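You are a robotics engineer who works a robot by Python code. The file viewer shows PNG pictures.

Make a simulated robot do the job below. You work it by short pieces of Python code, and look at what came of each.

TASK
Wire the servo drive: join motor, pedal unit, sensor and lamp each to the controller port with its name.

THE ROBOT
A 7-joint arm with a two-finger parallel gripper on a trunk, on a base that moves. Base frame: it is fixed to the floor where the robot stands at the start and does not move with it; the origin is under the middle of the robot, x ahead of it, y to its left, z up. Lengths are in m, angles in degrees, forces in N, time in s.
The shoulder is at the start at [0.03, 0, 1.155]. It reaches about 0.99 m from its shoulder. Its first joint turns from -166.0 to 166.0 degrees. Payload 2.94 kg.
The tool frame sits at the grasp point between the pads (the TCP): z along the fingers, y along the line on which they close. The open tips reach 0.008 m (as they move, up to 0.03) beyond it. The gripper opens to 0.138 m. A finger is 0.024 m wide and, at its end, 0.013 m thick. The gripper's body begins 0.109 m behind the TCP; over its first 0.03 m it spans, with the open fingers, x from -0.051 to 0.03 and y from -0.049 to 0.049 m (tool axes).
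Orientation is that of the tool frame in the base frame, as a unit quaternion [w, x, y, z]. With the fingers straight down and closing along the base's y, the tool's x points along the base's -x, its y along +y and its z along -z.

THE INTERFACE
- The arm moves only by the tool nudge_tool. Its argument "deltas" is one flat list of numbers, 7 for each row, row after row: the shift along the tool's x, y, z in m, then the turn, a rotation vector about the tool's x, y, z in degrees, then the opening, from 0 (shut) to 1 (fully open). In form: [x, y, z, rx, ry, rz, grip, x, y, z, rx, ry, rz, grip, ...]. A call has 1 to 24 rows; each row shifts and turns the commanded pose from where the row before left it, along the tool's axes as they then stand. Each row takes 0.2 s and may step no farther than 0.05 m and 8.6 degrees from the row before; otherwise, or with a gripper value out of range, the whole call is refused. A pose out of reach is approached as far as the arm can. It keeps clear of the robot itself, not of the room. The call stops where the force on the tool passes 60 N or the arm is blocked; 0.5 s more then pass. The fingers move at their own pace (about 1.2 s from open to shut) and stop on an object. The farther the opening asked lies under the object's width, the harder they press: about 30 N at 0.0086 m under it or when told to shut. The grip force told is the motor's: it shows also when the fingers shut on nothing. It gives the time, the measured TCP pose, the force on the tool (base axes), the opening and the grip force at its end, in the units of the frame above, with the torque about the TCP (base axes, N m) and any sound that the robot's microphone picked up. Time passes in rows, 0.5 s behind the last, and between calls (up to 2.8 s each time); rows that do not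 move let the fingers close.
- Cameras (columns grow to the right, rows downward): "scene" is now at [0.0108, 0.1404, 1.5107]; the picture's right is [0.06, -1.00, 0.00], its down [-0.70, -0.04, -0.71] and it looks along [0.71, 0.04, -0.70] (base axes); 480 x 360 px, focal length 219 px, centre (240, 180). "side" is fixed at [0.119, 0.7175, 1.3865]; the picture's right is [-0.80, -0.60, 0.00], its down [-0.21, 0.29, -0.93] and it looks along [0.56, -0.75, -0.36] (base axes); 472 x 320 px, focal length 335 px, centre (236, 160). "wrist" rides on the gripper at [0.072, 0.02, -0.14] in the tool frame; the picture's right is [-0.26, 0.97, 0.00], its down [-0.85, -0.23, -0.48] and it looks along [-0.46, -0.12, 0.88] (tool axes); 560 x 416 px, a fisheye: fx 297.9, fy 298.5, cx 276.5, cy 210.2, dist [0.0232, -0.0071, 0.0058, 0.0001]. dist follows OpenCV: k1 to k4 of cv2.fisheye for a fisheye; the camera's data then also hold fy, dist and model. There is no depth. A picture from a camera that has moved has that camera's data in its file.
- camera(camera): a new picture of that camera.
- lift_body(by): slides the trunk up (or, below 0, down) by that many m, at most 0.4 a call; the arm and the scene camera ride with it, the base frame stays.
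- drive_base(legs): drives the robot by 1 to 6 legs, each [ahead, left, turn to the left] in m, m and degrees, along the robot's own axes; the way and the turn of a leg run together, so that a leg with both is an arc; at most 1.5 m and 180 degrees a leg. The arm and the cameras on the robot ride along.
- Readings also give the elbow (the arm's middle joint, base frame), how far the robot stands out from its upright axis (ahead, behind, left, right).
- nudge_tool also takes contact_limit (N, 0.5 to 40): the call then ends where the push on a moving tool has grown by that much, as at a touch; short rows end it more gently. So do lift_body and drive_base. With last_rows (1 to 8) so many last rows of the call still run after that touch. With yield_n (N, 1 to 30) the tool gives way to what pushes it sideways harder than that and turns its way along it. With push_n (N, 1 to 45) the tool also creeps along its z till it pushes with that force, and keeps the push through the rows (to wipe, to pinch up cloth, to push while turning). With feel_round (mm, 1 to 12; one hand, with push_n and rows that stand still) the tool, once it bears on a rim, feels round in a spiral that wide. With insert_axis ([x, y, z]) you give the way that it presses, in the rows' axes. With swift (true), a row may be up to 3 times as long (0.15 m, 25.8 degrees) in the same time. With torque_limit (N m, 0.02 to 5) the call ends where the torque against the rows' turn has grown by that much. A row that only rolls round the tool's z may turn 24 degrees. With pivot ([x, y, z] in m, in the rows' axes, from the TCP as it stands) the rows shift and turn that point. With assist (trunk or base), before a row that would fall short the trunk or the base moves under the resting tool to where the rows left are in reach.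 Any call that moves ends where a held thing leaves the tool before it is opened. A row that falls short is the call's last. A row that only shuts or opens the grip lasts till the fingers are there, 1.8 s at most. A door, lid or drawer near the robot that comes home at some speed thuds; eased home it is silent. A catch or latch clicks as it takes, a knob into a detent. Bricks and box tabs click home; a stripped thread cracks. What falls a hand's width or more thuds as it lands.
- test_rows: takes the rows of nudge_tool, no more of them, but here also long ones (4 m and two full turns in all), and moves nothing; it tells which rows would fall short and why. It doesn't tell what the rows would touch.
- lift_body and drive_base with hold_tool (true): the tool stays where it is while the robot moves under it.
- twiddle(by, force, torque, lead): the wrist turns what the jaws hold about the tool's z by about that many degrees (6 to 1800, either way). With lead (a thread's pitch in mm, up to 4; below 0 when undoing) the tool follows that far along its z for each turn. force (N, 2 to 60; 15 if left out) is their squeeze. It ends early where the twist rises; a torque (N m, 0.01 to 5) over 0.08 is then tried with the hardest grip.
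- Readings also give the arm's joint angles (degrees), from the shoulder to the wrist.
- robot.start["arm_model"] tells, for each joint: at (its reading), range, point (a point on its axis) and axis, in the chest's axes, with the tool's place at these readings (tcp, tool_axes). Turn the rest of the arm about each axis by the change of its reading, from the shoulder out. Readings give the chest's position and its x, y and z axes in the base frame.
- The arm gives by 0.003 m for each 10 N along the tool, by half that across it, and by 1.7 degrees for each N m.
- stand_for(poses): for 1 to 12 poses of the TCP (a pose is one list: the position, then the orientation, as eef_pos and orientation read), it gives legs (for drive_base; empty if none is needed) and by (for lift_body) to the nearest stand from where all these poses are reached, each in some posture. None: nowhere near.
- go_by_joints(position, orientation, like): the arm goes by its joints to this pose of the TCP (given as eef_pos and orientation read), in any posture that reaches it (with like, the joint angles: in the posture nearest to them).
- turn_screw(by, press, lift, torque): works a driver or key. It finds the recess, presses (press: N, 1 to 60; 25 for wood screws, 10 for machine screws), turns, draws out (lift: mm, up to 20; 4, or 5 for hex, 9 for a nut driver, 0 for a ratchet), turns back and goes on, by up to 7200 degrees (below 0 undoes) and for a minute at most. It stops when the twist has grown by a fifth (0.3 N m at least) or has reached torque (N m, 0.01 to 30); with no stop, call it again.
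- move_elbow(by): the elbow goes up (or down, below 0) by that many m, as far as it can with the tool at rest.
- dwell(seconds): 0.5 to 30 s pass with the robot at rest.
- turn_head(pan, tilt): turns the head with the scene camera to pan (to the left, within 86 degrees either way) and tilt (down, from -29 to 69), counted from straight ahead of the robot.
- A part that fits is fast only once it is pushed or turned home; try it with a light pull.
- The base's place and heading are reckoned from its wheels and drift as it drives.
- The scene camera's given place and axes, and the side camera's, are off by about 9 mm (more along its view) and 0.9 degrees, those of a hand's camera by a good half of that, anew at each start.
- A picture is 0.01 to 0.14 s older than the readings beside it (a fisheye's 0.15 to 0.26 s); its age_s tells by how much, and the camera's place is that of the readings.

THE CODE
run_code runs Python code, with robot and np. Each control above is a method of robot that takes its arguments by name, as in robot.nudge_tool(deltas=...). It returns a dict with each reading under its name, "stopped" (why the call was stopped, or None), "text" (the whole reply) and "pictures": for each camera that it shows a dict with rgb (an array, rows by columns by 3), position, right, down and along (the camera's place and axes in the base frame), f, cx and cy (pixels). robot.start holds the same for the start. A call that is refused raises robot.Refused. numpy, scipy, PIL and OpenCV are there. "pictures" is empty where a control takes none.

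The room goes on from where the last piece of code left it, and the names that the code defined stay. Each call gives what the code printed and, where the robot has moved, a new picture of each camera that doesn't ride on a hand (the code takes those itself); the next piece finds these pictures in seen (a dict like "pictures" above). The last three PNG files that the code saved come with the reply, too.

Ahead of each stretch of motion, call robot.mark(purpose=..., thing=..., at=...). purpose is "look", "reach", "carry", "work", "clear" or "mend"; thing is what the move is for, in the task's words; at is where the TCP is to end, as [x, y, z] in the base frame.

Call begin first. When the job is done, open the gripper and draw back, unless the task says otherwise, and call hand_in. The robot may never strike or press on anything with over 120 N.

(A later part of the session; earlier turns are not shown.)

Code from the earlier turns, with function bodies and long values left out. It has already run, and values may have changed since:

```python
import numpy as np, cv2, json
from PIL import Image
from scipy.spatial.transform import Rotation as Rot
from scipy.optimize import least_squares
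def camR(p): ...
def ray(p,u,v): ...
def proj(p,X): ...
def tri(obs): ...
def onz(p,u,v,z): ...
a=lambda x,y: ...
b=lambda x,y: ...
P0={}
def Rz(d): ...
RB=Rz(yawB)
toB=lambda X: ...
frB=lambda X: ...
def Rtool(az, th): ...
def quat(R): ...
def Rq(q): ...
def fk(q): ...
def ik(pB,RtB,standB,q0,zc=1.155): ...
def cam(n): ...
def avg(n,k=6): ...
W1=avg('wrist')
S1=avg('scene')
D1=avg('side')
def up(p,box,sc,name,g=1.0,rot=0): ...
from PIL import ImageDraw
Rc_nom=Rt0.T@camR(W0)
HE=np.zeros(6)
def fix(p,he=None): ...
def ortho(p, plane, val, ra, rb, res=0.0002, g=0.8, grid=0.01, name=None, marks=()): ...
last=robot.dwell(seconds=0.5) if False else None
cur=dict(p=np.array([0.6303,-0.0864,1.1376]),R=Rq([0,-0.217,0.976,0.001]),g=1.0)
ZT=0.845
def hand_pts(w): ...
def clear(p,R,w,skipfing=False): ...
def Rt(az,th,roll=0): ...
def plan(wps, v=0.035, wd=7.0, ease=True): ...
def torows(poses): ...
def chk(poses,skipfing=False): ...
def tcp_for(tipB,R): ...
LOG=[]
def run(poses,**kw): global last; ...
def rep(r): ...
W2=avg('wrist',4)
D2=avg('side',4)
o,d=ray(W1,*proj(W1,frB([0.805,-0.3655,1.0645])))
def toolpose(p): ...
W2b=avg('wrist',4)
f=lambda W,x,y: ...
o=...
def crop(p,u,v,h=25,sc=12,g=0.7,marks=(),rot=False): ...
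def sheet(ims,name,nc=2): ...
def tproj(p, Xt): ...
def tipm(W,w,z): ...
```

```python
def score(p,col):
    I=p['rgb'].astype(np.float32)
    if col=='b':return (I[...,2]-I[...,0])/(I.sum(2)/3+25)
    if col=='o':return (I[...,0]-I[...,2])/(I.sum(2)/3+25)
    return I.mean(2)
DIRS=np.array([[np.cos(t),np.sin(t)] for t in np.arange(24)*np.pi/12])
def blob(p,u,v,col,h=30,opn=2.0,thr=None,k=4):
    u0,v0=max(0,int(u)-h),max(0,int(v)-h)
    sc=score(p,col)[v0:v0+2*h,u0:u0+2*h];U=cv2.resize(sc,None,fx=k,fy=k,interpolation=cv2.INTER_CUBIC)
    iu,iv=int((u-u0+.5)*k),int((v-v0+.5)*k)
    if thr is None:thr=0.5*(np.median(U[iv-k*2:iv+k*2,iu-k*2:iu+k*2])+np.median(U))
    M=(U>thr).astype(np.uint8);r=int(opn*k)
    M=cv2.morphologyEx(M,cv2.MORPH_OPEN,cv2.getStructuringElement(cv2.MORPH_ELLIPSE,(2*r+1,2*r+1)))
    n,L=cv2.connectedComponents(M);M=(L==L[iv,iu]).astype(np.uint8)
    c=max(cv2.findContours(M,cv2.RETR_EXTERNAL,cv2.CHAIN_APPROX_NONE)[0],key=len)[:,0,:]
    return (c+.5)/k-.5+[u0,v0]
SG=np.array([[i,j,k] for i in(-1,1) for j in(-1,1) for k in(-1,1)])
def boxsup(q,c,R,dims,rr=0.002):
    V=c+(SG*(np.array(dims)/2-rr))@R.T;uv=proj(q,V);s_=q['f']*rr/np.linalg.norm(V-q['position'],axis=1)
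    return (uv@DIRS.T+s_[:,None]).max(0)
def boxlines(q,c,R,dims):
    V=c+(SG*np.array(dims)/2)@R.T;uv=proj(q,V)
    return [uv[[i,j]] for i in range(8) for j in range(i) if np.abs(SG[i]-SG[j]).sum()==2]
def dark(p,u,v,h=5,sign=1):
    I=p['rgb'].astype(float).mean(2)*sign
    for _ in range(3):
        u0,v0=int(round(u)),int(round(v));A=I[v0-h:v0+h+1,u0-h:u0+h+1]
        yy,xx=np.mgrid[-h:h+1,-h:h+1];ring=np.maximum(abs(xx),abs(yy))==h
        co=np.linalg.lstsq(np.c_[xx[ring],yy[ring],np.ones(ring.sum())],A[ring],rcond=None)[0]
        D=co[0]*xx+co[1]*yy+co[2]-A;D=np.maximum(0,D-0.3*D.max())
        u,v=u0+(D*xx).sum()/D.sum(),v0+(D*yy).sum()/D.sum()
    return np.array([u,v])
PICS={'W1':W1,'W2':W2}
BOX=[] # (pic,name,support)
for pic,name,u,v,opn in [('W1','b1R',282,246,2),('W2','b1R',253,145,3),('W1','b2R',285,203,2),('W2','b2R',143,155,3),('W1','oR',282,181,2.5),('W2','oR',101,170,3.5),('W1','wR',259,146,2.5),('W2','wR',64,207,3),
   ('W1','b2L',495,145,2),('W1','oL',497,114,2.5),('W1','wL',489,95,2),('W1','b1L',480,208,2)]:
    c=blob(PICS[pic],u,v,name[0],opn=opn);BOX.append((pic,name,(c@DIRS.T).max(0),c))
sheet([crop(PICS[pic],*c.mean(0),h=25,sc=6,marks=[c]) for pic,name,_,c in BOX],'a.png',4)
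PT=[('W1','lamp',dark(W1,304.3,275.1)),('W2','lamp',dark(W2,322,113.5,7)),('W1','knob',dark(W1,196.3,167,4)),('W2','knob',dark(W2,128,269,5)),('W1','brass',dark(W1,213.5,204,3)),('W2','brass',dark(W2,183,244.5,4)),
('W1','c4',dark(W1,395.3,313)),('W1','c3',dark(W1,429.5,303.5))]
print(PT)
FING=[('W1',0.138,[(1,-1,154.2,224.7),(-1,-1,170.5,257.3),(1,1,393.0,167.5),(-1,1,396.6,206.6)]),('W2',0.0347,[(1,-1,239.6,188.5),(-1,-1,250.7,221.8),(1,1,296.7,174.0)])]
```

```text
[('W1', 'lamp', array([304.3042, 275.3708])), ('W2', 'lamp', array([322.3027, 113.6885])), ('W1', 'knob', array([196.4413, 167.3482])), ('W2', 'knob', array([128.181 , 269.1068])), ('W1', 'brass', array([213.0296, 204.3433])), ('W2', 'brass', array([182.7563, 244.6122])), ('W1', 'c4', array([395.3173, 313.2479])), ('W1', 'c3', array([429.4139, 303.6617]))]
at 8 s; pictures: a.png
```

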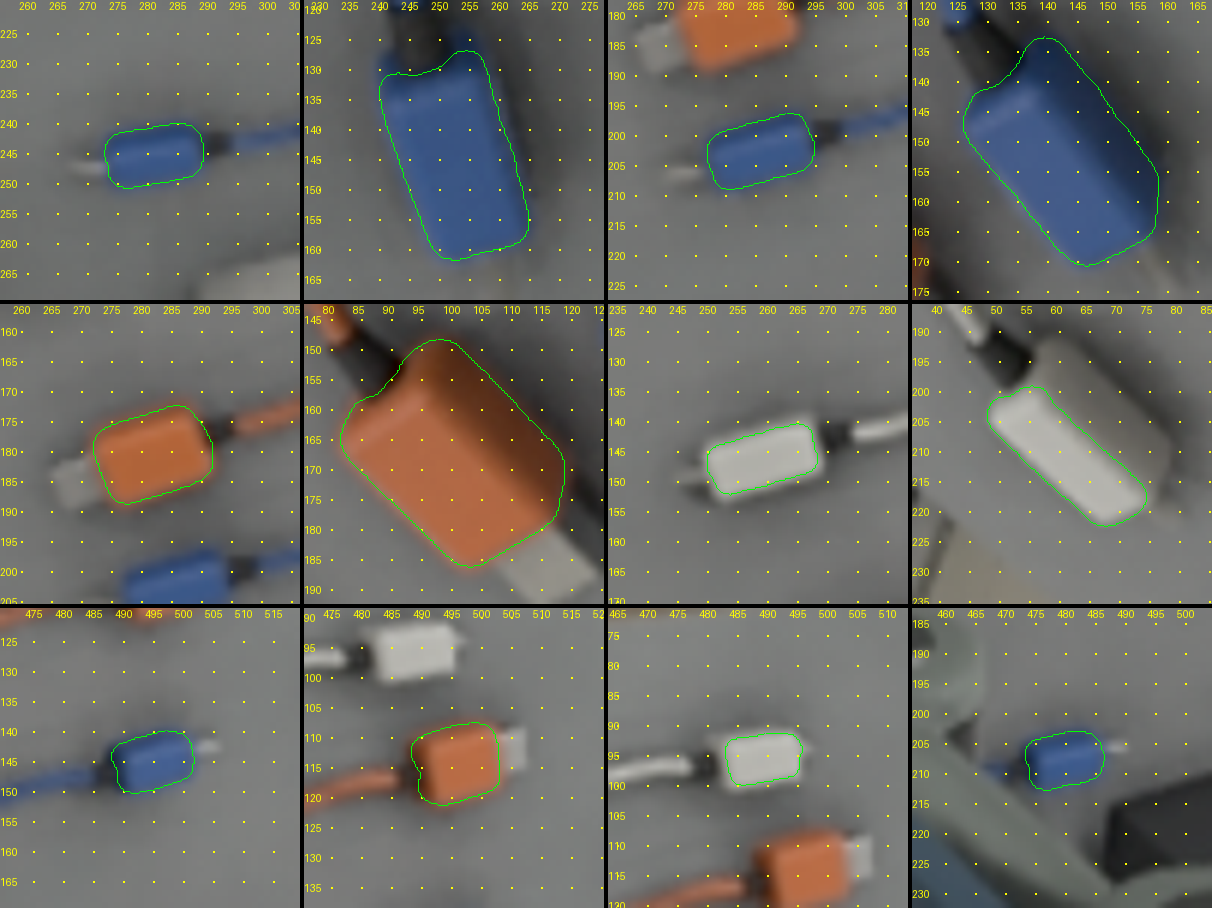

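```python
PLUG={k:np.r_[toB(P0[k])[:2],90 if k[-1]=='L' else -90] for k in ['b1R','b2R','oR','wR','b1L','b2L','oL','wL']}
DIM={'b':np.array([0.028,0.013,0.013]),'o':np.array([0.028,0.021,0.015]),'w':np.array([0.028,0.015,0.015])}
PTS={'lamp':np.array([0.80,-0.365,0.885]),'knob':np.array([0.575,-0.476,0.86]),'brass':np.array([0.645,-0.476,0.853]),'c4':np.array([0.80,-0.242,1.01]),'c3':np.array([0.80,-0.19,1.01])}
FZ={0.138:0.008,0.0347:0.03};DP={};SIGP={'W2':(0.0007,0.3)}
def nudged(p,dp):
    # picture with a small correction of the tool pose (shift, rotvec about the TCP; base axes)
    pt,R=toolpose(p);Q=Rot.from_rotvec(dp[3:]).as_matrix();q=dict(p)
    q['position']=pt+dp[:3]+Q@(np.array(p['position'])-pt);q['right'],q['down'],q['along']=(Q@camR(p)).T;return q
EXTRA=[]
def BA(verbose=True):
    global HE,ZT
    st={'he':HE.copy(),'zt':np.array([ZT])}
    for k in {b[1] for b in BOX}:st['P'+k]=PLUG[k].copy()
    for k in DIM:st['D'+k]=DIM[k].copy()
    for k in {x[1] for x in PT}:st['X'+k]=PTS[k].copy()
    for k in FZ:st['F%g'%k]=np.array([FZ[k]])
    for k in PICS:st['d'+k]=DP.get(k,np.zeros(6)).copy()
    keys=list(st);sz=[len(st[k]) for k in keys];ix=np.r_[0,np.cumsum(sz)]
    un=lambda x:{k:x[ix[i]:ix[i+1]] for i,k in enumerate(keys)}
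    def res(x,parts=False):
        v=un(x);out=[]
        Q={k:fix(nudged(p,v['d'+k]),v['he']) for k,p in PICS.items()}
        for pic,name,sup,_ in BOX:
            d=v['D'+name[0]].copy();P=v['P'+name];c=np.array([P[0],P[1],v['zt'][0]+d[2]/2])
            if name[0]=='w':c[2]+=d[2]/2-0.002;d[2]=0.004
            out.append((pic+name,(boxsup(Q[pic],frB(c),RB@Rz(P[2]),d)-sup)/1.2))
        for pic,name,uv in PT:out.append((pic+name,(proj(Q[pic],frB(v['X'+name]))-uv)/0.35))
        for pic,w_,L in FING:
            pt,R=toolpose(PICS[pic]);q=fix(PICS[pic],v['he'])
            for sx,sy,u_,v_ in L:out.append((pic+'f',(proj(q,pt+R@[sx*0.0118,sy*w_/2,v['F%g'%w_][0]])-[u_,v_])/1.0))
        for k in PICS:
            sp,sr=SIGP.get(k,(0.0004,0.12));out.append(('d'+k,np.r_[v['d'+k][:3]/sp,np.degrees(v['d'+k][3:])/sr]))
        out.append(('he',np.r_[v['he'][:3]/0.004,np.degrees(v['he'][3:])/0.5]));out.append(('f0',(v['F0.138']-0.008)/0.001))
        out.append(('sq',np.array([v['Db'][1]-v['Db'][2],v['Dw'][1]-v['Dw'][2]])/0.001))
        for k in {x[1] for x in PT}:
            out.append(('pri'+k,(v['X'+k]-PTS[k])/0.02))
        for fn in EXTRA:out.append(('ex',np.atleast_1d(fn(v))))
        return out if parts else np.concatenate([o[1] for o in out])
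    x0=np.concatenate([st[k] for k in keys]);xs=np.concatenate([[0.001,0.001,1.] if k[0]=='P' else np.full(n,0.001) for k,n in zip(keys,sz)])
    r=least_squares(res,x0,x_scale=xs,loss='soft_l1',f_scale=2,max_nfev=40);v=un(r.x)
    sd=un(np.sqrt(np.diag(np.linalg.pinv(r.jac.T@r.jac))))
    HE=v['he'].copy();ZT=v['zt'][0]
    for k in keys:
        if k[0]=='P':PLUG[k[1:]]=v[k].copy()
        if k[0]=='D':DIM[k[1:]]=v[k].copy()
        if k[0]=='X':PTS[k[1:]]=v[k].copy()
        if k[0]=='F':FZ[float(k[1:])]=v[k][0]
        if k[0]=='d':DP[k[1:]]=v[k].copy()
        if verbose and k[0]!='d':print(k,v[k],'+-',sd[k])
    if verbose:
        print('he deg',np.degrees(HE[3:]));print({k:(np.round(DP[k][:3]*1e3,1).tolist(),np.round(np.degrees(DP[k][3:]),2).tolist()) for k in PICS})
        print([(n,round(float(np.sqrt(np.mean(e**2))),1)) for n,e in res(r.x,True) if np.sqrt(np.mean(e**2))>0.9])
BA()
```

```text
he [ 0.0033  0.0023  0.0044  0.0102 -0.0006 -0.0049] +- [0.0007 0.0008 0.0013 0.0036 0.0039 0.0036]
zt [0.8342] +- [0.0019]
PwR [  0.5686  -0.3779 -90.0688] +- [0.001  0.0011 2.1405]
Pb1R [  0.7495  -0.3921 -92.7091] +- [0.0009 0.0013 1.6482]
Pb2R [  0.6712  -0.3627 -86.5836] +- [0.0009 0.0011 1.8399]
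PoL [ 0.5974  0.0281 97.679 ] +- [0.0021 0.0026 4.2071]
Pb1L [ 0.7749 -0.0028 85.7993] +- [0.0025 0.0023 5.0274]
Pb2L [ 0.6531  0.0258 94.9863] +- [0.0022 0.0025 4.35  ]
PoR [  0.6321  -0.3593 -84.1235] +- [0.001  0.001  2.0155]
PwL [ 0.5622  0.0121 88.6249] +- [0.002  0.0027 3.356 ]
Db [0.0257 0.0127 0.0125] +- [0.0006 0.0004 0.0007]
Do [0.0269 0.018  0.0119] +- [0.0007 0.0009 0.0011]
Dw [0.0276 0.0118 0.0115] +- [0.0007 0.0007 0.0008]
Xc4 [ 0.7952 -0.24    1.0046] +- [0.0156 0.004  0.0124]
Xknob [ 0.5726 -0.48    0.8475] +- [0.001  0.0014 0.0022]
Xc3 [ 0.7951 -0.188   1.0049] +- [0.0151 0.0062 0.0121]
Xbrass [ 0.6433 -0.4797  0.8388] +- [0.0009 0.0015 0.0021]
Xlamp [ 0.7989 -0.3622  0.8744] +- [0.001  0.0014 0.0022]
F0.138 [0.0075] +- [0.001]
F0.0347 [0.029] +- [0.0015]
he deg [ 0.5831 -0.0348 -0.2779]
{'W1': ([0.0, -0.1, -0.0], [0.0, 0.01, -0.12]), 'W2': ([-0.1, 0.2, 0.1], [-0.06, 0.27, 0.81])}
[('dW2', 1.2)]
at 8 s; pictures: none, as the robot has not moved
```

```python
boxes={'ctrl':([0.797,-0.278,0.972],[0.9,-0.044,1.086]),'motor':([0.797,0.019,0.8],[0.9,0.085,0.918]),'pedal':([0.797,-0.128,0.8],[0.9,-0.055,0.918]),
'sensor':([0.797,-0.263,0.8],[0.9,-0.201,0.918]),'lampb':([0.797,-0.393,0.8],[0.9,-0.331,0.918]),'lamph':([0.783,-0.382,1.042],[0.85,-0.343,1.10]),'wall':([0.889,-2,0],[2,2,3])}
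def hand_pts(w):
    P=[]
    for z in np.arange(-0.11,0.0301,0.01):
        for sy in (-1,1):
            for x in (-0.013,0.013):
                yo=w/2+(0.014 if z>0.01 else 0.022) if z>-0.05 else np.interp(z,[-0.11,-0.05],[0.045,w/2+0.022])
                P.append([x,sy*yo,z,0]);P.append([x,sy*w/2,z,0])
    for z in np.arange(-0.18,-0.1089,0.0071):
        hy=np.interp(z,[-0.175,-0.11],[0.058,0.045])
        for x in np.linspace(-0.036,0.03,7):
            for y in (-hy,hy):P.append([x,y,z,0])
        for y in np.linspace(-hy,hy,9):
            for x in (-0.036,0.03):P.append([x,y,z,0])
        for y in (-0.025,0,0.025):P.append([-0.051,y,z,0])
    for z in (-0.19,-0.21,-0.23):P.append([0,0,z,0.042])
    P.append([0,0,-0.272,0.055]);P.append([0.082,0.023,-0.158,0.026])
    return np.array(P)
TIP=0.0285
def grasp_pose(P,th,roll=0,h=0,back=0.002,dX=0):
    R=Rt(P[2],th,roll);n=np.array([np.cos(np.radians(P[2])),np.sin(np.radians(P[2])),0])
    tip=np.array([P[0]+dX,P[1],ZT+0.001+0.012*np.sin(np.radians(th))+h])-back*n
    return tcp_for(tip,R),R
P=PLUG['b1R']
for h in (0,0.01,0.02,0.03,0.06):
    print(h,clear(*grasp_pose(P,22,4,h),0.025))
p,R=grasp_pose(P,22,4,0.019)
pm,_=grasp_pose(P,22,4,0.045,dX=-0.007)
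poses=plan([(pm,R,0.21),(p,R,0.18)],v=0.014);print(chk(poses[1:]))
robot.mark(purpose='reach',thing='sensor cable, first plug',at=grasp_pose(P,22,4,0)[0].tolist())
r=run(poses)
W3=avg('wrist',4);up(W3,(0,0,560,416),2.5,'a.png',0.8)
```

```text
0 ('lamph', np.float64(0.0))
0.01 ('lamph', np.float64(0.0))
0.02 ('lamph', np.float64(0.0))
0.03 ('lamph', np.float64(0.0))
0.06 ('lamph', np.float64(0.0))
(3, 0, ('lamph', np.float64(0.0)))
t 9.3 stop None tcpB [ 0.7501 -0.379   0.8845] err mm [ 1.8  0.3 -0.5] rot [-0.12  0.09 -0.01]
  F_B [0.3 0.2 0.3] T_B [ 0.01 -0.04 -0.02] w 0.0249 gf 0.1 q [-15.5, 43.4, -42.5, 76.2, 8.1, 59.8, 74.2]
   ["joints allow a turn about the tool's z of: [120.0, -280.0]"]
at 9 s; pictures: scene, side, a.png
```

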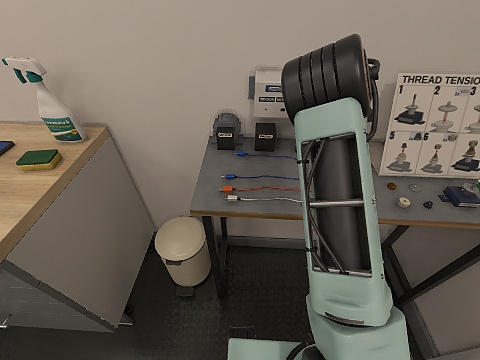

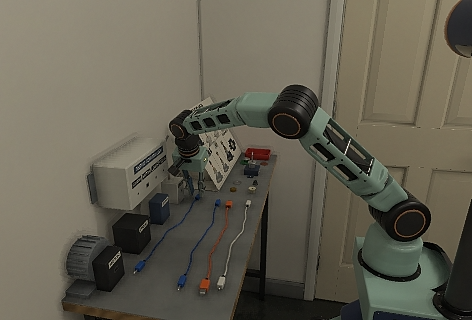

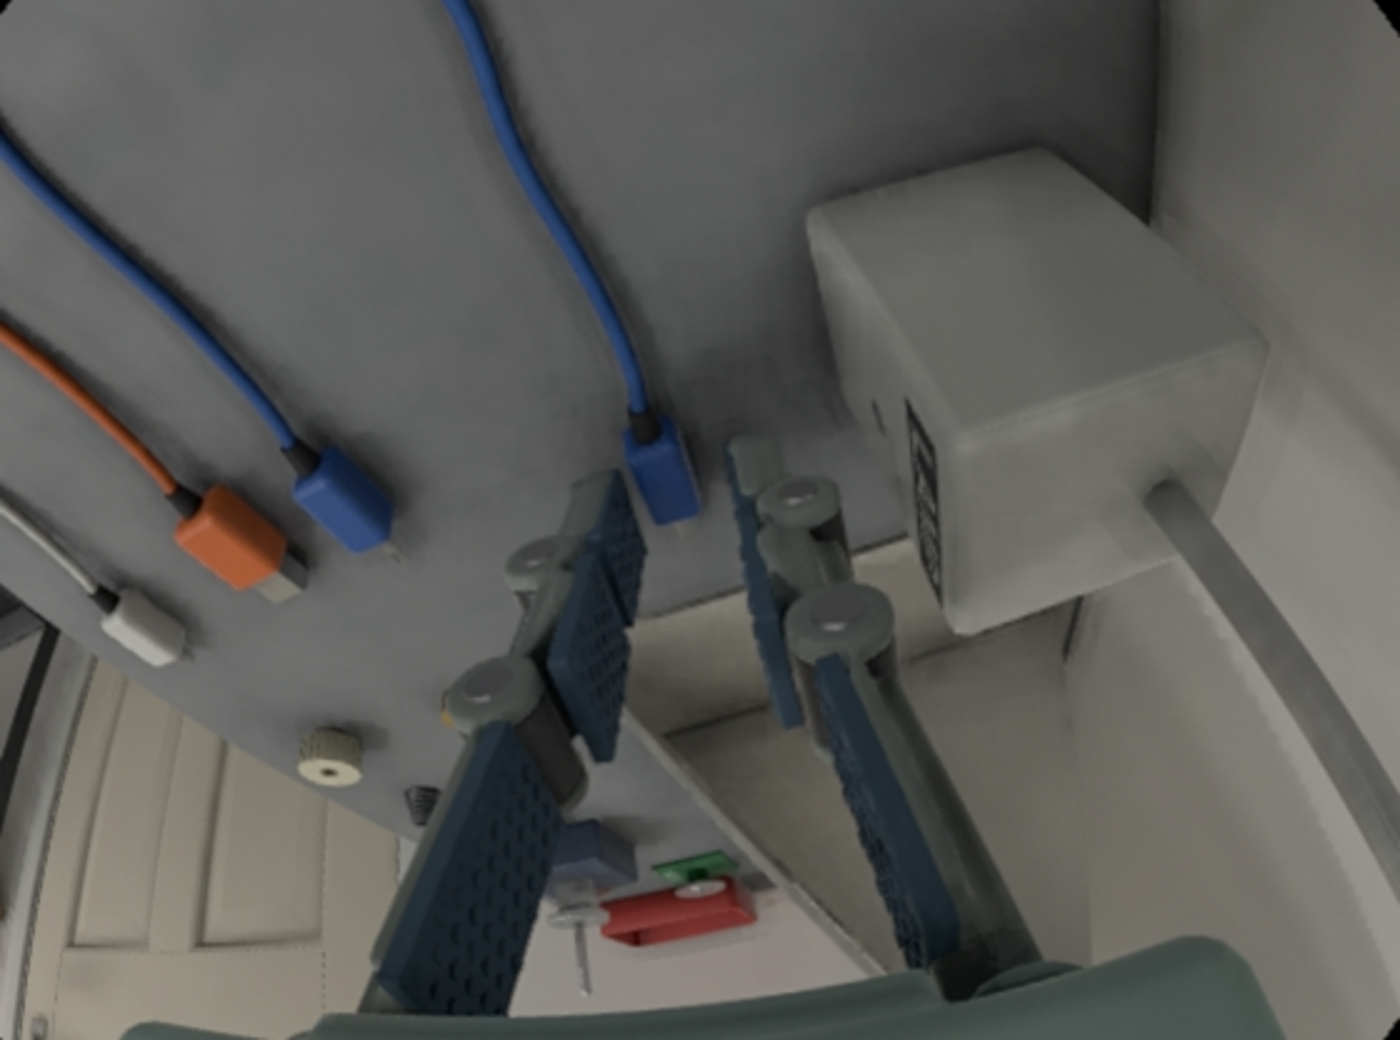

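```python
PICS['W3']=W3
def addbox(pic,name,opn=3,h=36,uv=None):
    d=DIM[name[0]];P=PLUG[name]
    if uv is None: uv=proj(fix(PICS[pic]),frB([P[0],P[1],ZT+d[2]*(0.75 if name[0]!='w' else 1)]))
    c=blob(PICS[pic],uv[0],uv[1],name[0],h=h,opn=opn);BOX.append((pic,name,(c@DIRS.T).max(0),c));return crop(PICS[pic],*c.mean(0),h=30,sc=8,marks=[c])
ims=[addbox('W3',n,3.5) for n in ('b1R','b2R','oR','wR')]
PT+=[('W3','knob',dark(W3,131,308,5)),('W3','lamp',dark(W3,351,166,8))]
ims+=[crop(W3,250,205,30,8),crop(W3,300,190,30,8)]
sheet(ims,'a.png',3)
BA()
```

```text
he [ 0.0035  0.0018  0.0046  0.0088  0.0022 -0.0057] +- [0.0006 0.0007 0.0012 0.0032 0.0032 0.0036]
zt [0.841] +- [0.0014]
PwR [  0.568   -0.3768 -84.155 ] +- [0.0009 0.0009 1.8979]
Pb1R [  0.7456  -0.3904 -91.8489] +- [0.0005 0.001  1.1514]
Pb2R [  0.669   -0.3614 -86.0299] +- [0.0007 0.0008 1.4433]
PoL [ 0.5954  0.0235 98.0252] +- [0.0019 0.0022 4.1828]
Pb1L [ 0.7707 -0.0062 86.1771] +- [0.0022 0.0019 5.1453]
Pb2L [ 0.6504  0.0216 95.2961] +- [0.002  0.0021 4.4415]
PoR [  0.6307  -0.358  -84.4943] +- [0.0008 0.0008 1.6183]
PwL [ 0.5614  0.01   88.3494] +- [0.0018 0.0023 2.6979]
Db [0.025  0.0126 0.0124] +- [0.0005 0.0003 0.0005]
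Do [0.0265 0.0177 0.0125] +- [0.0005 0.0007 0.0007]
Dw [0.0327 0.0099 0.0087] +- [0.0009 0.0008 0.0007]
Xc4 [ 0.7955 -0.2393  1.0052] +- [0.0154 0.004  0.0122]
Xknob [ 0.5715 -0.4764  0.8556] +- [0.0009 0.0009 0.0015]
Xc3 [ 0.7953 -0.1873  1.0055] +- [0.015  0.0061 0.0119]
Xbrass [ 0.6411 -0.4763  0.8464] +- [0.0008 0.0011 0.0016]
Xlamp [ 0.7943 -0.3606  0.88  ] +- [0.0007 0.0012 0.0015]
F0.138 [0.0075] +- [0.001]
F0.0347 [0.0288] +- [0.0015]
he deg [ 0.5045  0.1252 -0.3272]
{'W1': ([0.1, -0.0, 0.0], [0.02, 0.01, -0.12]), 'W2': ([-3.6, -1.2, 2.9], [-0.72, 0.16, 0.51]), 'W3': ([0.3, 0.3, -0.5], [0.06, 0.03, 0.03])}
[('W1wR', 1.2), ('W2wR', 1.7), ('W3b1R', 1.0), ('W3b2R', 0.9), ('W3wR', 14.5), ('W1lamp', 1.1), ('W2knob', 1.1), ('dW2', 3.0)]
at 9 s; pictures: a.png
```

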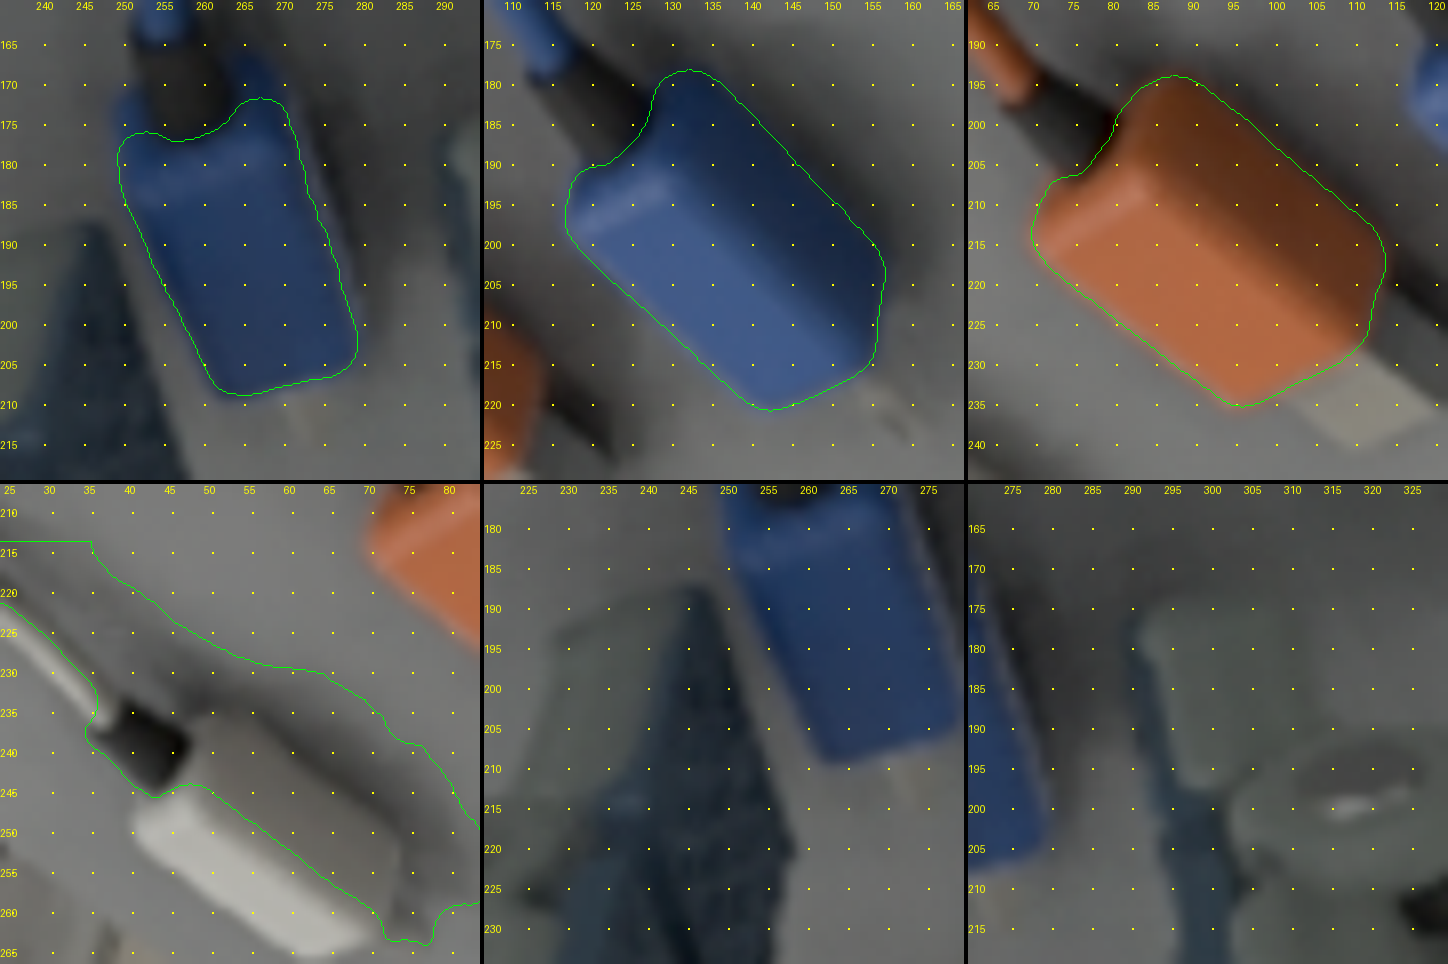

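```python
BOX[:]=[b_ for b_ in BOX if not (b_[0]=='W3' and b_[1]=='wR')]
ims=[addbox('W3','wR',3,uv=(55,255))]
SIGP['W2']=(0.004,0.8)
FZ[0.0249]=0.0285;FING.append(('W3',0.0249,[(1,-1,247.0,186.7),(-1,-1,258.6,220.5),(1,1,290.0,176.0)]))
BA()
for r_ in LOG:print(r_['chest position'],r_['chest axes'],r_['robot x, y, heading'])
print(S1['position'],S1['along'],seen['scene']['position'],seen['scene']['along'])
sheet(ims+[crop(S1,240,150,40,6),crop(seen['scene'],240,150,40,6)],'a.png',3)
```

```text
he [ 0.0032  0.002   0.0045  0.0104  0.0009 -0.0039] +- [0.0006 0.0006 0.0012 0.003  0.0031 0.0035]
zt [0.8413] +- [0.0013]
PwR [  0.5664  -0.3765 -92.904 ] +- [0.0008 0.0008 2.0255]
Pb1R [  0.745   -0.3908 -91.9418] +- [0.0005 0.0009 1.1394]
Pb2R [  0.6679  -0.3618 -86.3504] +- [0.0007 0.0008 1.4274]
PoL [ 0.5954  0.0227 97.7721] +- [0.0019 0.0021 4.1509]
Pb1L [ 0.7704 -0.0075 85.7056] +- [0.0022 0.0019 5.0622]
Pb2L [ 0.6504  0.0207 94.8707] +- [0.002  0.002  4.3781]
PoR [  0.6295  -0.3584 -83.7129] +- [0.0007 0.0008 1.5723]
PwL [ 0.5606  0.0062 88.8486] +- [0.0018 0.0022 3.5504]
Db [0.0252 0.0126 0.0122] +- [0.0005 0.0003 0.0005]
Do [0.0266 0.0177 0.0125] +- [0.0005 0.0007 0.0007]
Dw [0.026  0.0116 0.0125] +- [0.0006 0.0006 0.0007]
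Xc4 [ 0.7953 -0.24    1.0047] +- [0.0154 0.0039 0.0123]
Xknob [ 0.5705 -0.4767  0.8559] +- [0.0008 0.0009 0.0014]
Xc3 [ 0.7952 -0.188   1.005 ] +- [0.015  0.0061 0.0119]
Xbrass [ 0.6401 -0.4766  0.8467] +- [0.0008 0.001  0.0015]
Xlamp [ 0.7941 -0.3615  0.8798] +- [0.0006 0.0012 0.0015]
F0.138 [0.0075] +- [0.001]
F0.0347 [0.0289] +- [0.0015]
F0.0249 [0.0286] +- [0.0015]
he deg [ 0.597   0.05   -0.2209]
{'W1': ([0.1, -0.1, -0.0], [-0.02, -0.0, -0.12]), 'W2': ([-3.1, -1.8, 3.7], [-0.5, 0.92, 0.56]), 'W3': ([-0.0, 0.1, -0.0], [0.02, -0.01, 0.07])}
[('W3b1R', 1.0), ('W3f', 1.3)]
[0.1988, -0.1052, 0.9774] [[0.9055, 0.4244, 0.001], [-0.4244, 0.9055, -0.0003], [-0.001, -0.0002, 1.0]] [0.1971, -0.1052, 25.2]
[0.1984, -0.1046, 0.9751] [[0.9055, 0.4244, 0.0001], [-0.4244, 0.9055, 0.0], [-0.0001, 0.0, 1.0]] [0.1972, -0.1052, 25.2]
[0.1494 0.0266 1.3332] [ 0.6278  0.3407 -0.6999] [0.1493 0.0266 1.3303] [ 0.6279  0.3407 -0.6998]
at 9 s; pictures: a.png
```

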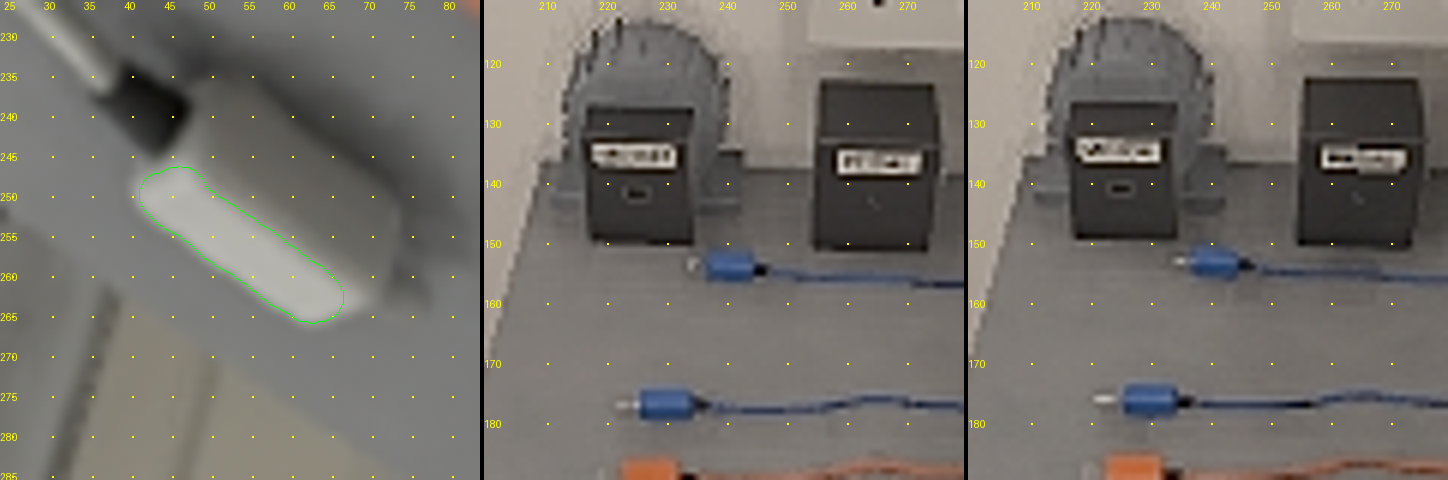

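```python
def meas(pic=None):
    if pic is None: return np.array(last['eef_pos']),Rq(last['orientation'])
    return toolpose(nudged(PICS[pic],DP[pic]))
pm,Rm=meas('W3');off=cur['p']-pm;print(toB(off))
P=PLUG['b1R']
pa,R=grasp_pose(P,22,4,0.0125);pb,_=grasp_pose(P,22,4,0.003);pc,_=grasp_pose(P,22,4,-0.0005)
poses=plan([(pa+off,R,0.18),(pb+off,R,0.18)],v=0.005,ease=False)
poses+=[(pb+off+(pc-pb)*k/3,R,0.18) for k in (1,2,3)]
r=run(poses,contact_limit=3)
W4=avg('wrist',4);PICS['W4']=W4
sheet([crop(W4,270,210,60,8)],'a.png',1)
```

```text
[ 0.0005 -0.0007  0.0005]
t 11.1 stop None tcpB [ 0.7429 -0.3783  0.8731] err mm [-1.2  0.4 -0.1] rot [-0.1   0.16  0.14]
  F_B [-0.8  0.5  2.4] T_B [0.01 0.09 0.01] w 0.0249 gf 0.1 q [-16.1, 42.9, -42.3, 79.2, 7.9, 57.2, 73.5]
   ["joints allow a turn about the tool's z of: [130.0, -280.0]"]
at 11 s; pictures: scene, side, a.png
```

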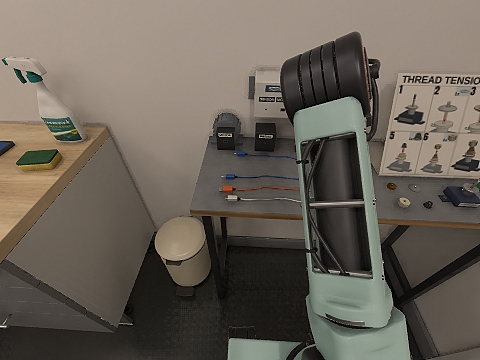

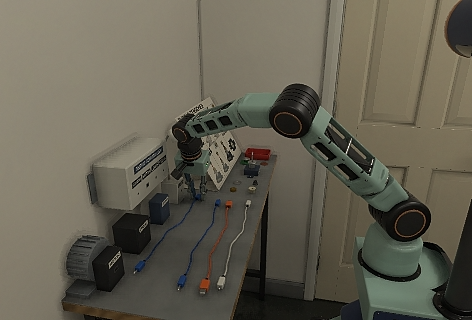

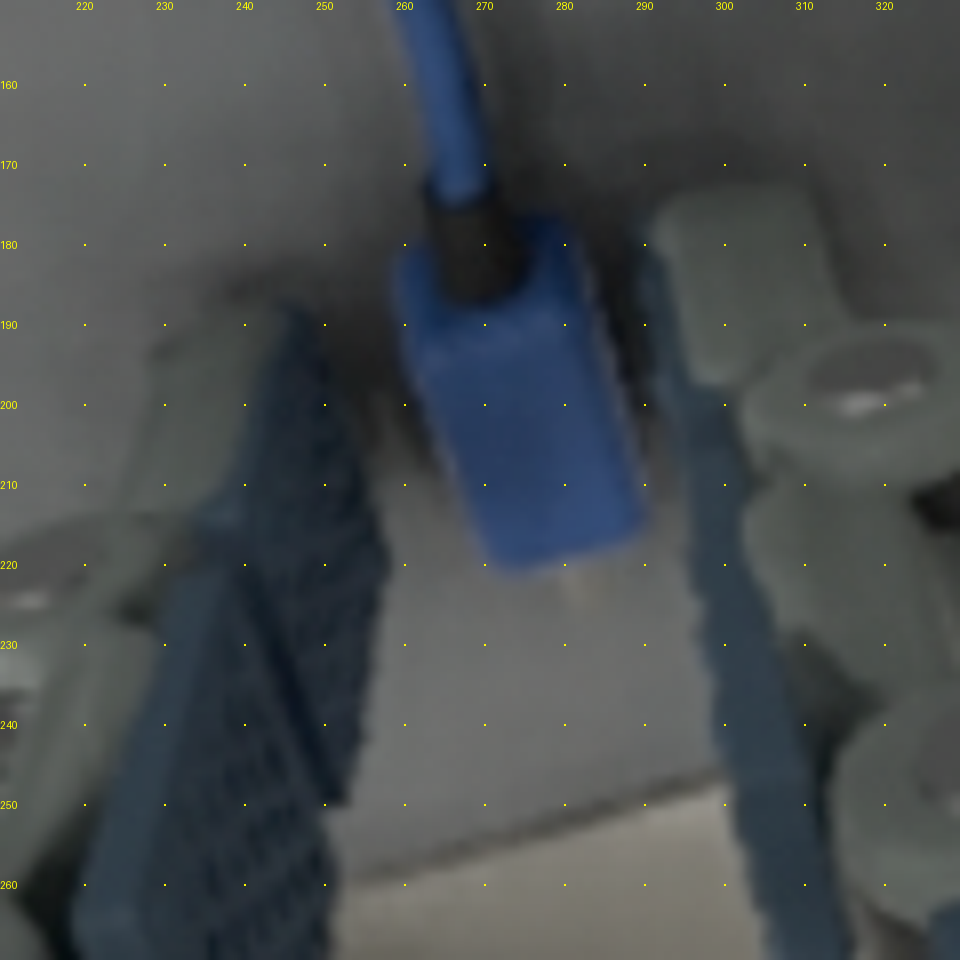

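```python
p=cur['p']+frB([0.001,0,0.0005]);R=cur['R']
r=run([(p,R,0.18),(p,R,0.0)])
W5=avg('wrist',4);PICS['W5']=W5
sheet([crop(W5,270,210,60,8)],'a.png',1);up(W5,(0,0,560,416),2,'b.png',0.8)
```

```text
t 12.0 stop None tcpB [ 0.7446 -0.3781  0.8721] err mm [-0.5  0.7 -1.6] rot [-0.09  0.18  0.2 ]
  F_B [-0.1  0.8  1.1] T_B [ 0.01  0.02 -0.01] w 0.0145 gf 30.2 q [-16.0, 43.1, -42.2, 78.9, 7.9, 57.3, 73.6]
   ["joints allow a turn about the tool's z of: [120.0, -280.0]"]
at 12 s; pictures: scene, side, a.png, b.png
```

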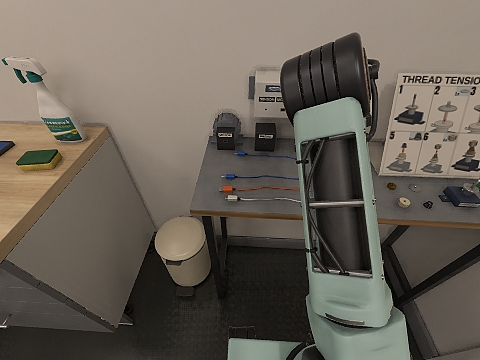

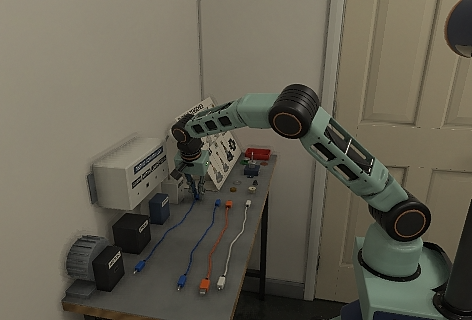

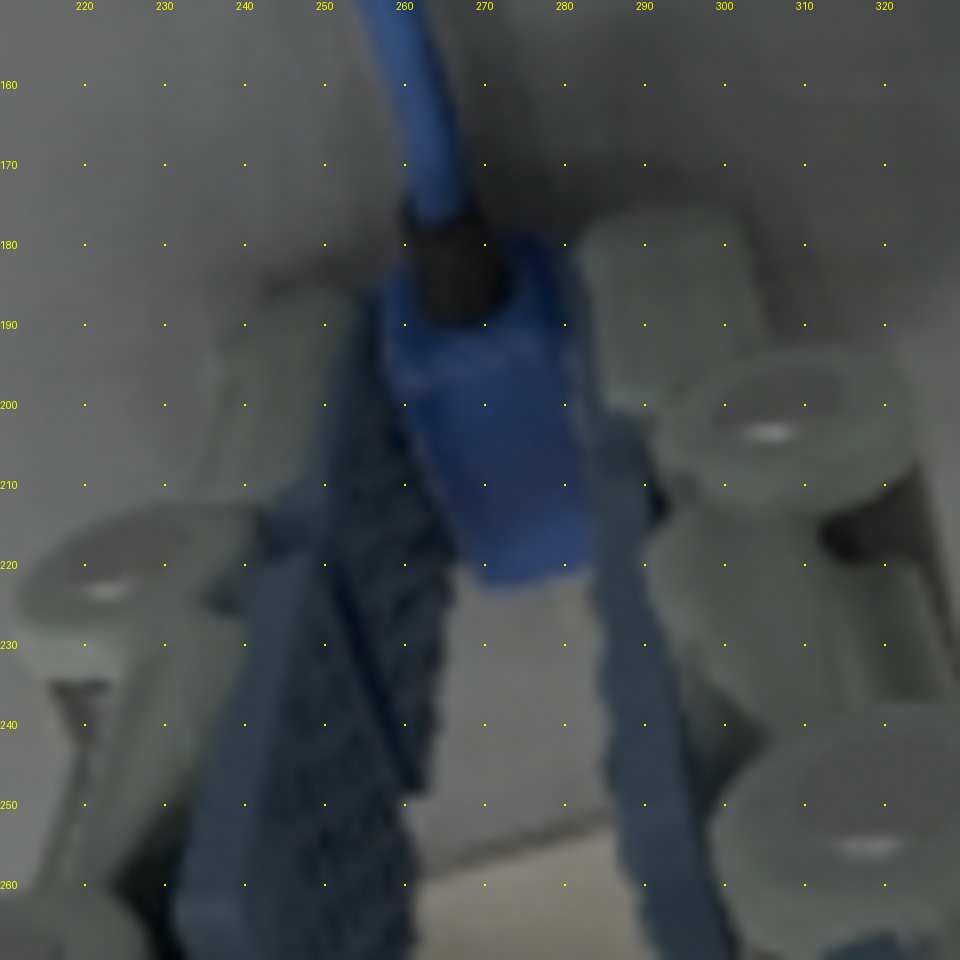

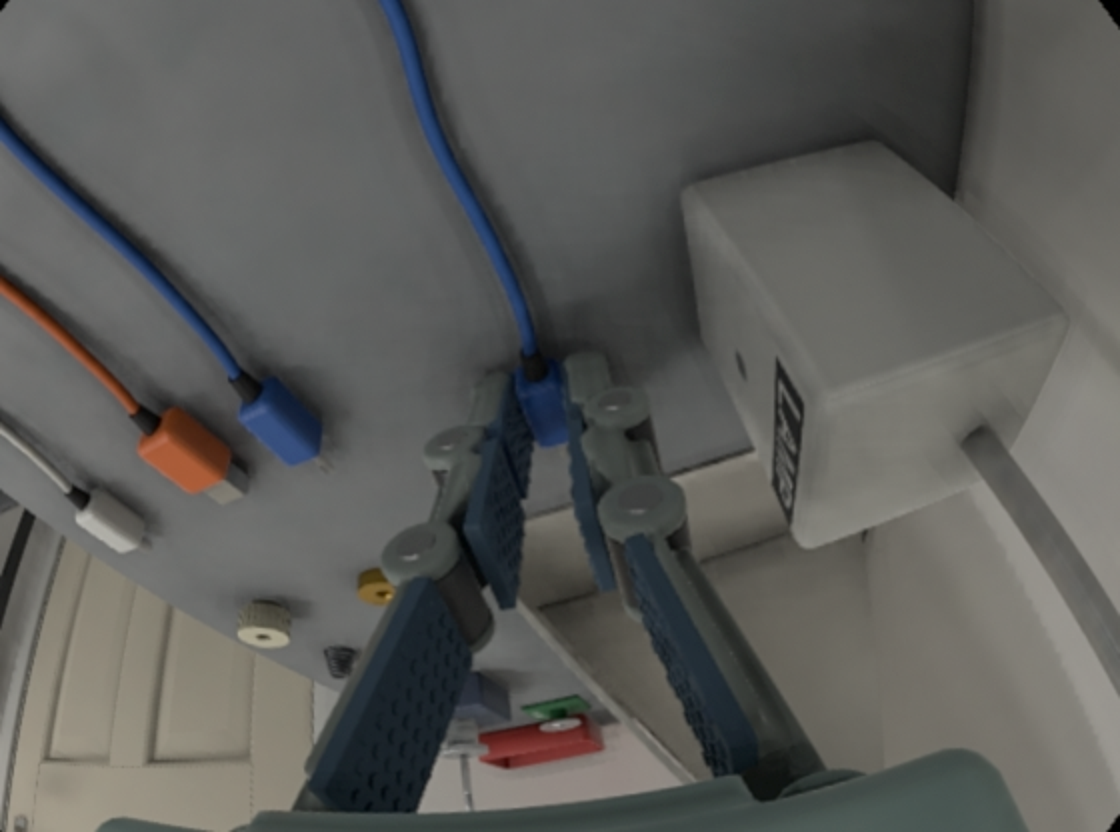

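```python
BOX[:]=[b_ for b_ in BOX if b_[0]!='W4']
SIGP['W4']=(0.001,0.25);SIGP['W5']=(0.001,0.25)
def blob2(p,u,v,col,h=36,opn=1.5,frac=0.4,k=4):
    return blob(p,u,v,col,h,opn)
ims=[addbox('W4',n,o_) for n,o_ in (('b1R',1.5),('b2R',3.5),('oR',3.5))]+[addbox('W5',n,3.5) for n in ('b2R','oR')]
PT+=[('W5','knob',dark(W5,131.5,318,5)),('W5','lamp',dark(W5,370,182,9))]
BA()
def plugmarks(q,c,R,d,pin=0.014,pr=0.00175):
    L=boxlines(q,c,R,d);n=R[:,0]
    for sy in(-1,1):L.append(proj(q,np.array([c+n*d[0]/2+R[:,1]*pr*sy,c+n*(d[0]/2+pin)+R[:,1]*pr*sy])))
    return L
q=fix(nudged(W4,DP['W4']));P=PLUG['b1R'];d=DIM['b']
ims=[crop(W4,272,203,35,9,marks=plugmarks(q,frB([P[0],P[1],ZT+d[2]/2]),RB@Rz(P[2]),d))]
q=fix(nudged(W5,DP['W5']));P=PLUG['b2R']
ims+=[crop(W5,142,212,35,9,marks=plugmarks(q,frB([P[0],P[1],ZT+d[2]/2]),RB@Rz(P[2]),d))]
ims+=[crop(W5,272,203,35,9,g=0.5),crop(W5,100,228,35,9)]
sheet(ims,'a.png')
```

```text
he [ 0.0032  0.0017  0.0044  0.011   0.002  -0.003 ] +- [0.0006 0.0006 0.0012 0.003  0.003  0.0035]
zt [0.8408] +- [0.0013]
PwR [  0.5665  -0.3762 -92.8819] +- [0.0008 0.0008 2.026 ]
Pb1R [  0.7451  -0.3903 -92.1825] +- [0.0004 0.0009 0.9131]
Pb2R [  0.6681  -0.3616 -86.1659] +- [0.0006 0.0007 1.0116]
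PoL [ 0.5957  0.0238 98.2167] +- [0.0019 0.0021 4.1664]
Pb1L [ 0.7708 -0.0066 85.9218] +- [0.0022 0.0019 5.0831]
Pb2L [ 0.6508  0.0217 94.8096] +- [0.002  0.002  4.3991]
PoR [  0.6296  -0.3581 -83.5058] +- [0.0007 0.0007 1.1782]
PwL [ 0.5608  0.0073 88.8448] +- [0.0018 0.0021 3.564 ]
Db [0.0251 0.0127 0.0129] +- [0.0004 0.0003 0.0004]
Do [0.0264 0.0175 0.0129] +- [0.0004 0.0005 0.0005]
Dw [0.026  0.0116 0.0127] +- [0.0006 0.0006 0.0006]
Xc4 [ 0.7954 -0.2398  1.0049] +- [0.0154 0.0039 0.0123]
Xknob [ 0.5705 -0.4764  0.8555] +- [0.0008 0.0009 0.0014]
Xc3 [ 0.7954 -0.1879  1.0052] +- [0.015  0.0061 0.0119]
Xbrass [ 0.6402 -0.4763  0.8464] +- [0.0007 0.001  0.0015]
Xlamp [ 0.7941 -0.3611  0.8798] +- [0.0006 0.0012 0.0014]
F0.138 [0.0075] +- [0.001]
F0.0347 [0.0289] +- [0.0015]
F0.0249 [0.0285] +- [0.0015]
he deg [ 0.6291  0.1145 -0.1698]
{'W1': ([0.1, -0.1, 0.0], [-0.01, -0.01, -0.1]), 'W2': ([-3.2, -1.6, 3.5], [-0.45, 0.97, 0.56]), 'W3': ([-0.1, 0.3, -0.1], [0.03, -0.01, 0.06]), 'W4': ([-0.1, -0.9, 0.2], [0.05, -0.14, -0.18]), 'W5': ([0.2, -0.5, 0.4], [-0.02, 0.04, 0.13])}
[('W3b1R', 1.3), ('W3f', 1.3)]
at 12 s; pictures: a.png
```

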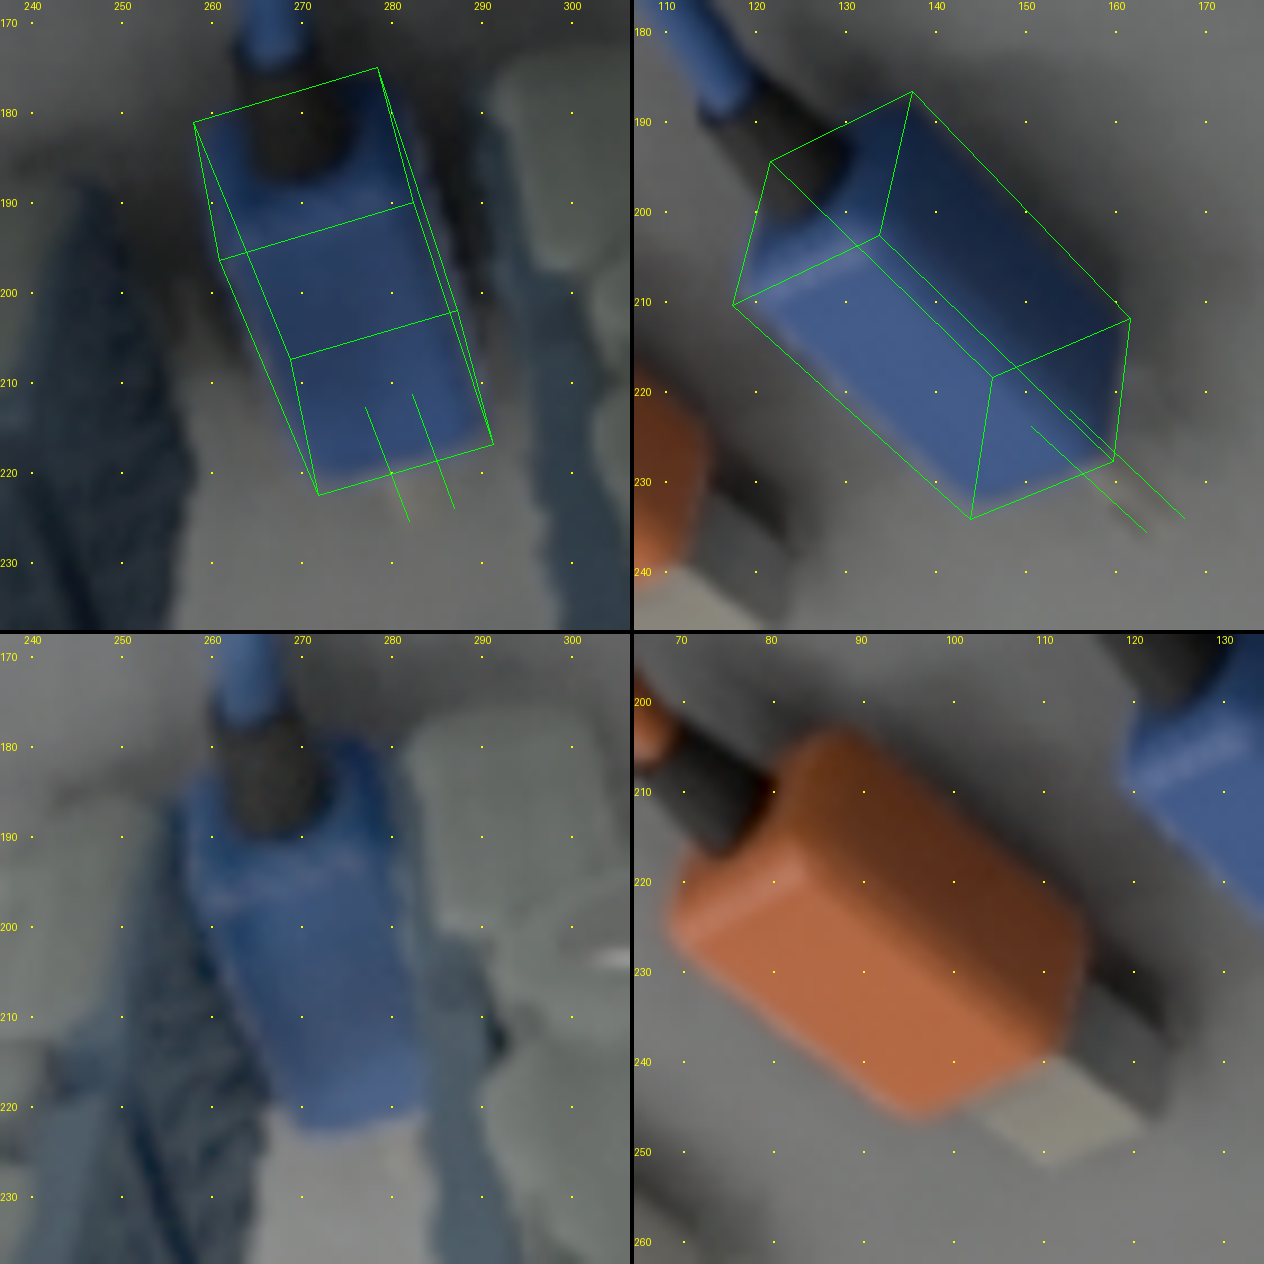

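```python
def inhand(pic,P,d,pin):
    pm,Rm=meas(pic);n=frB([np.cos(np.radians(P[2])),np.sin(np.radians(P[2])),0])
    c=Rm.T@(frB([P[0],P[1],ZT+d[2]/2])-pm);a_=Rm.T@n;print('in hand',c,a_)
    a_[1]=0;a_/=np.linalg.norm(a_);c[1]=0
    return dict(c=c,a=a_,d=d,pin=pin,tip=c+a_*(d[0]/2+pin))
H=inhand('W5',PLUG['b1R'],DIM['b'],0.014);print(H)
XF=0.7945
def onx(p,u,v,X):
    o,d=ray(p,u,v);o=toB(o);d=toB(d);return o+d*(X-o[0])/d[0]
q1=fix(nudged(W1,DP['W1']));uv=proj(W1,frB([0.805,-0.2347,0.8845]));sens=onx(q1,*uv,XF);print(sens,onx(q1,*PT[0][2],XF))
def ins_pose(hole,gap,H,az=0):
    th=np.degrees(np.arctan2(H['a'][2],-H['a'][0]));R=Rt(az,th)
    n=frB([np.cos(np.radians(az)),np.sin(np.radians(az)),0])
    return frB(hole)-gap*n-R@H['tip'],R
pI,RI=ins_pose(sens,0.018,H)
p0,R0=cur['p'],cur['R']
wp=[(p0+frB([-0.008,0.003,0.010]),R0,0),(frB([0.715,-0.345,0.895]),Rt(-72,22,3),0),(frB([0.705,-0.275,0.905]),Rt(-30,22,1),0),(pI,RI,0)]
poses=plan(wp,v=0.022,wd=7)
print([clear(p,R,0.014) for p,R,g in poses])
```

```text
in hand [-0.0021  0.0007  0.0278] [-0.9264 -0.0097  0.3764]
{'c': array([-0.0021,  0.    ,  0.0278]), 'a': array([-0.9265,  0.    ,  0.3764]), 'd': array([0.0251, 0.0127, 0.0129]), 'pin': 0.014, 'tip': array([-0.0267,  0.    ,  0.0378])}
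[ 0.7945 -0.232   0.8805] [ 0.7945 -0.3614  0.8801]
[('lamph', np.float64(0.0)), ('lamph', np.float64(0.0165)), ('lamph', np.float64(0.0329)), ('lamph', np.float64(0.049)), ('lampb', np.float64(0.0556)), ('lampb', np.float64(0.0621)), ('lampb', np.float64(0.0691)), ('sensor', np.float64(0.0662)), ('sensor', np.float64(0.0622)), ('sensor', np.float64(0.0574)), ('sensor', np.float64(0.0521)), ('sensor', np.float64(0.0455)), ('sensor', np.float64(0.0394)), ('sensor', np.float64(0.0361))]
at 12 s; pictures: none, as the robot has not moved
```

```python
robot.mark(purpose='carry',thing='sensor cable plug to the sensor socket',at=ins_pose(sens,0,H)[0].tolist())
r=run(poses)
W6=avg('wrist',4);PICS['W6']=W6
sheet([crop(W6,275,225,60,8,g=0.55,marks=[tproj(W6,H['tip']),(proj(fix(W6),frB(sens)),(255,0,0))])],'a.png',1);up(W6,(0,0,560,416),2.5,'b.png',0.7,180)
```

```text
t 15.2 stop None tcpB [ 0.7389 -0.2315  0.9059] err mm [1.4 0.6 0.5] rot [-0.06  0.15  0.17]
  F_B [-0.2  0.4 -0.6] T_B [0.02 0.02 0.01] w 0.0145 gf 30.0 q [-4.0, 20.0, -12.9, 100.2, 11.2, 38.9, -14.8]
   ["joints allow a turn about the tool's z of: [220.0, -210.0]"]
at 15 s; pictures: scene, side, a.png, b.png
```

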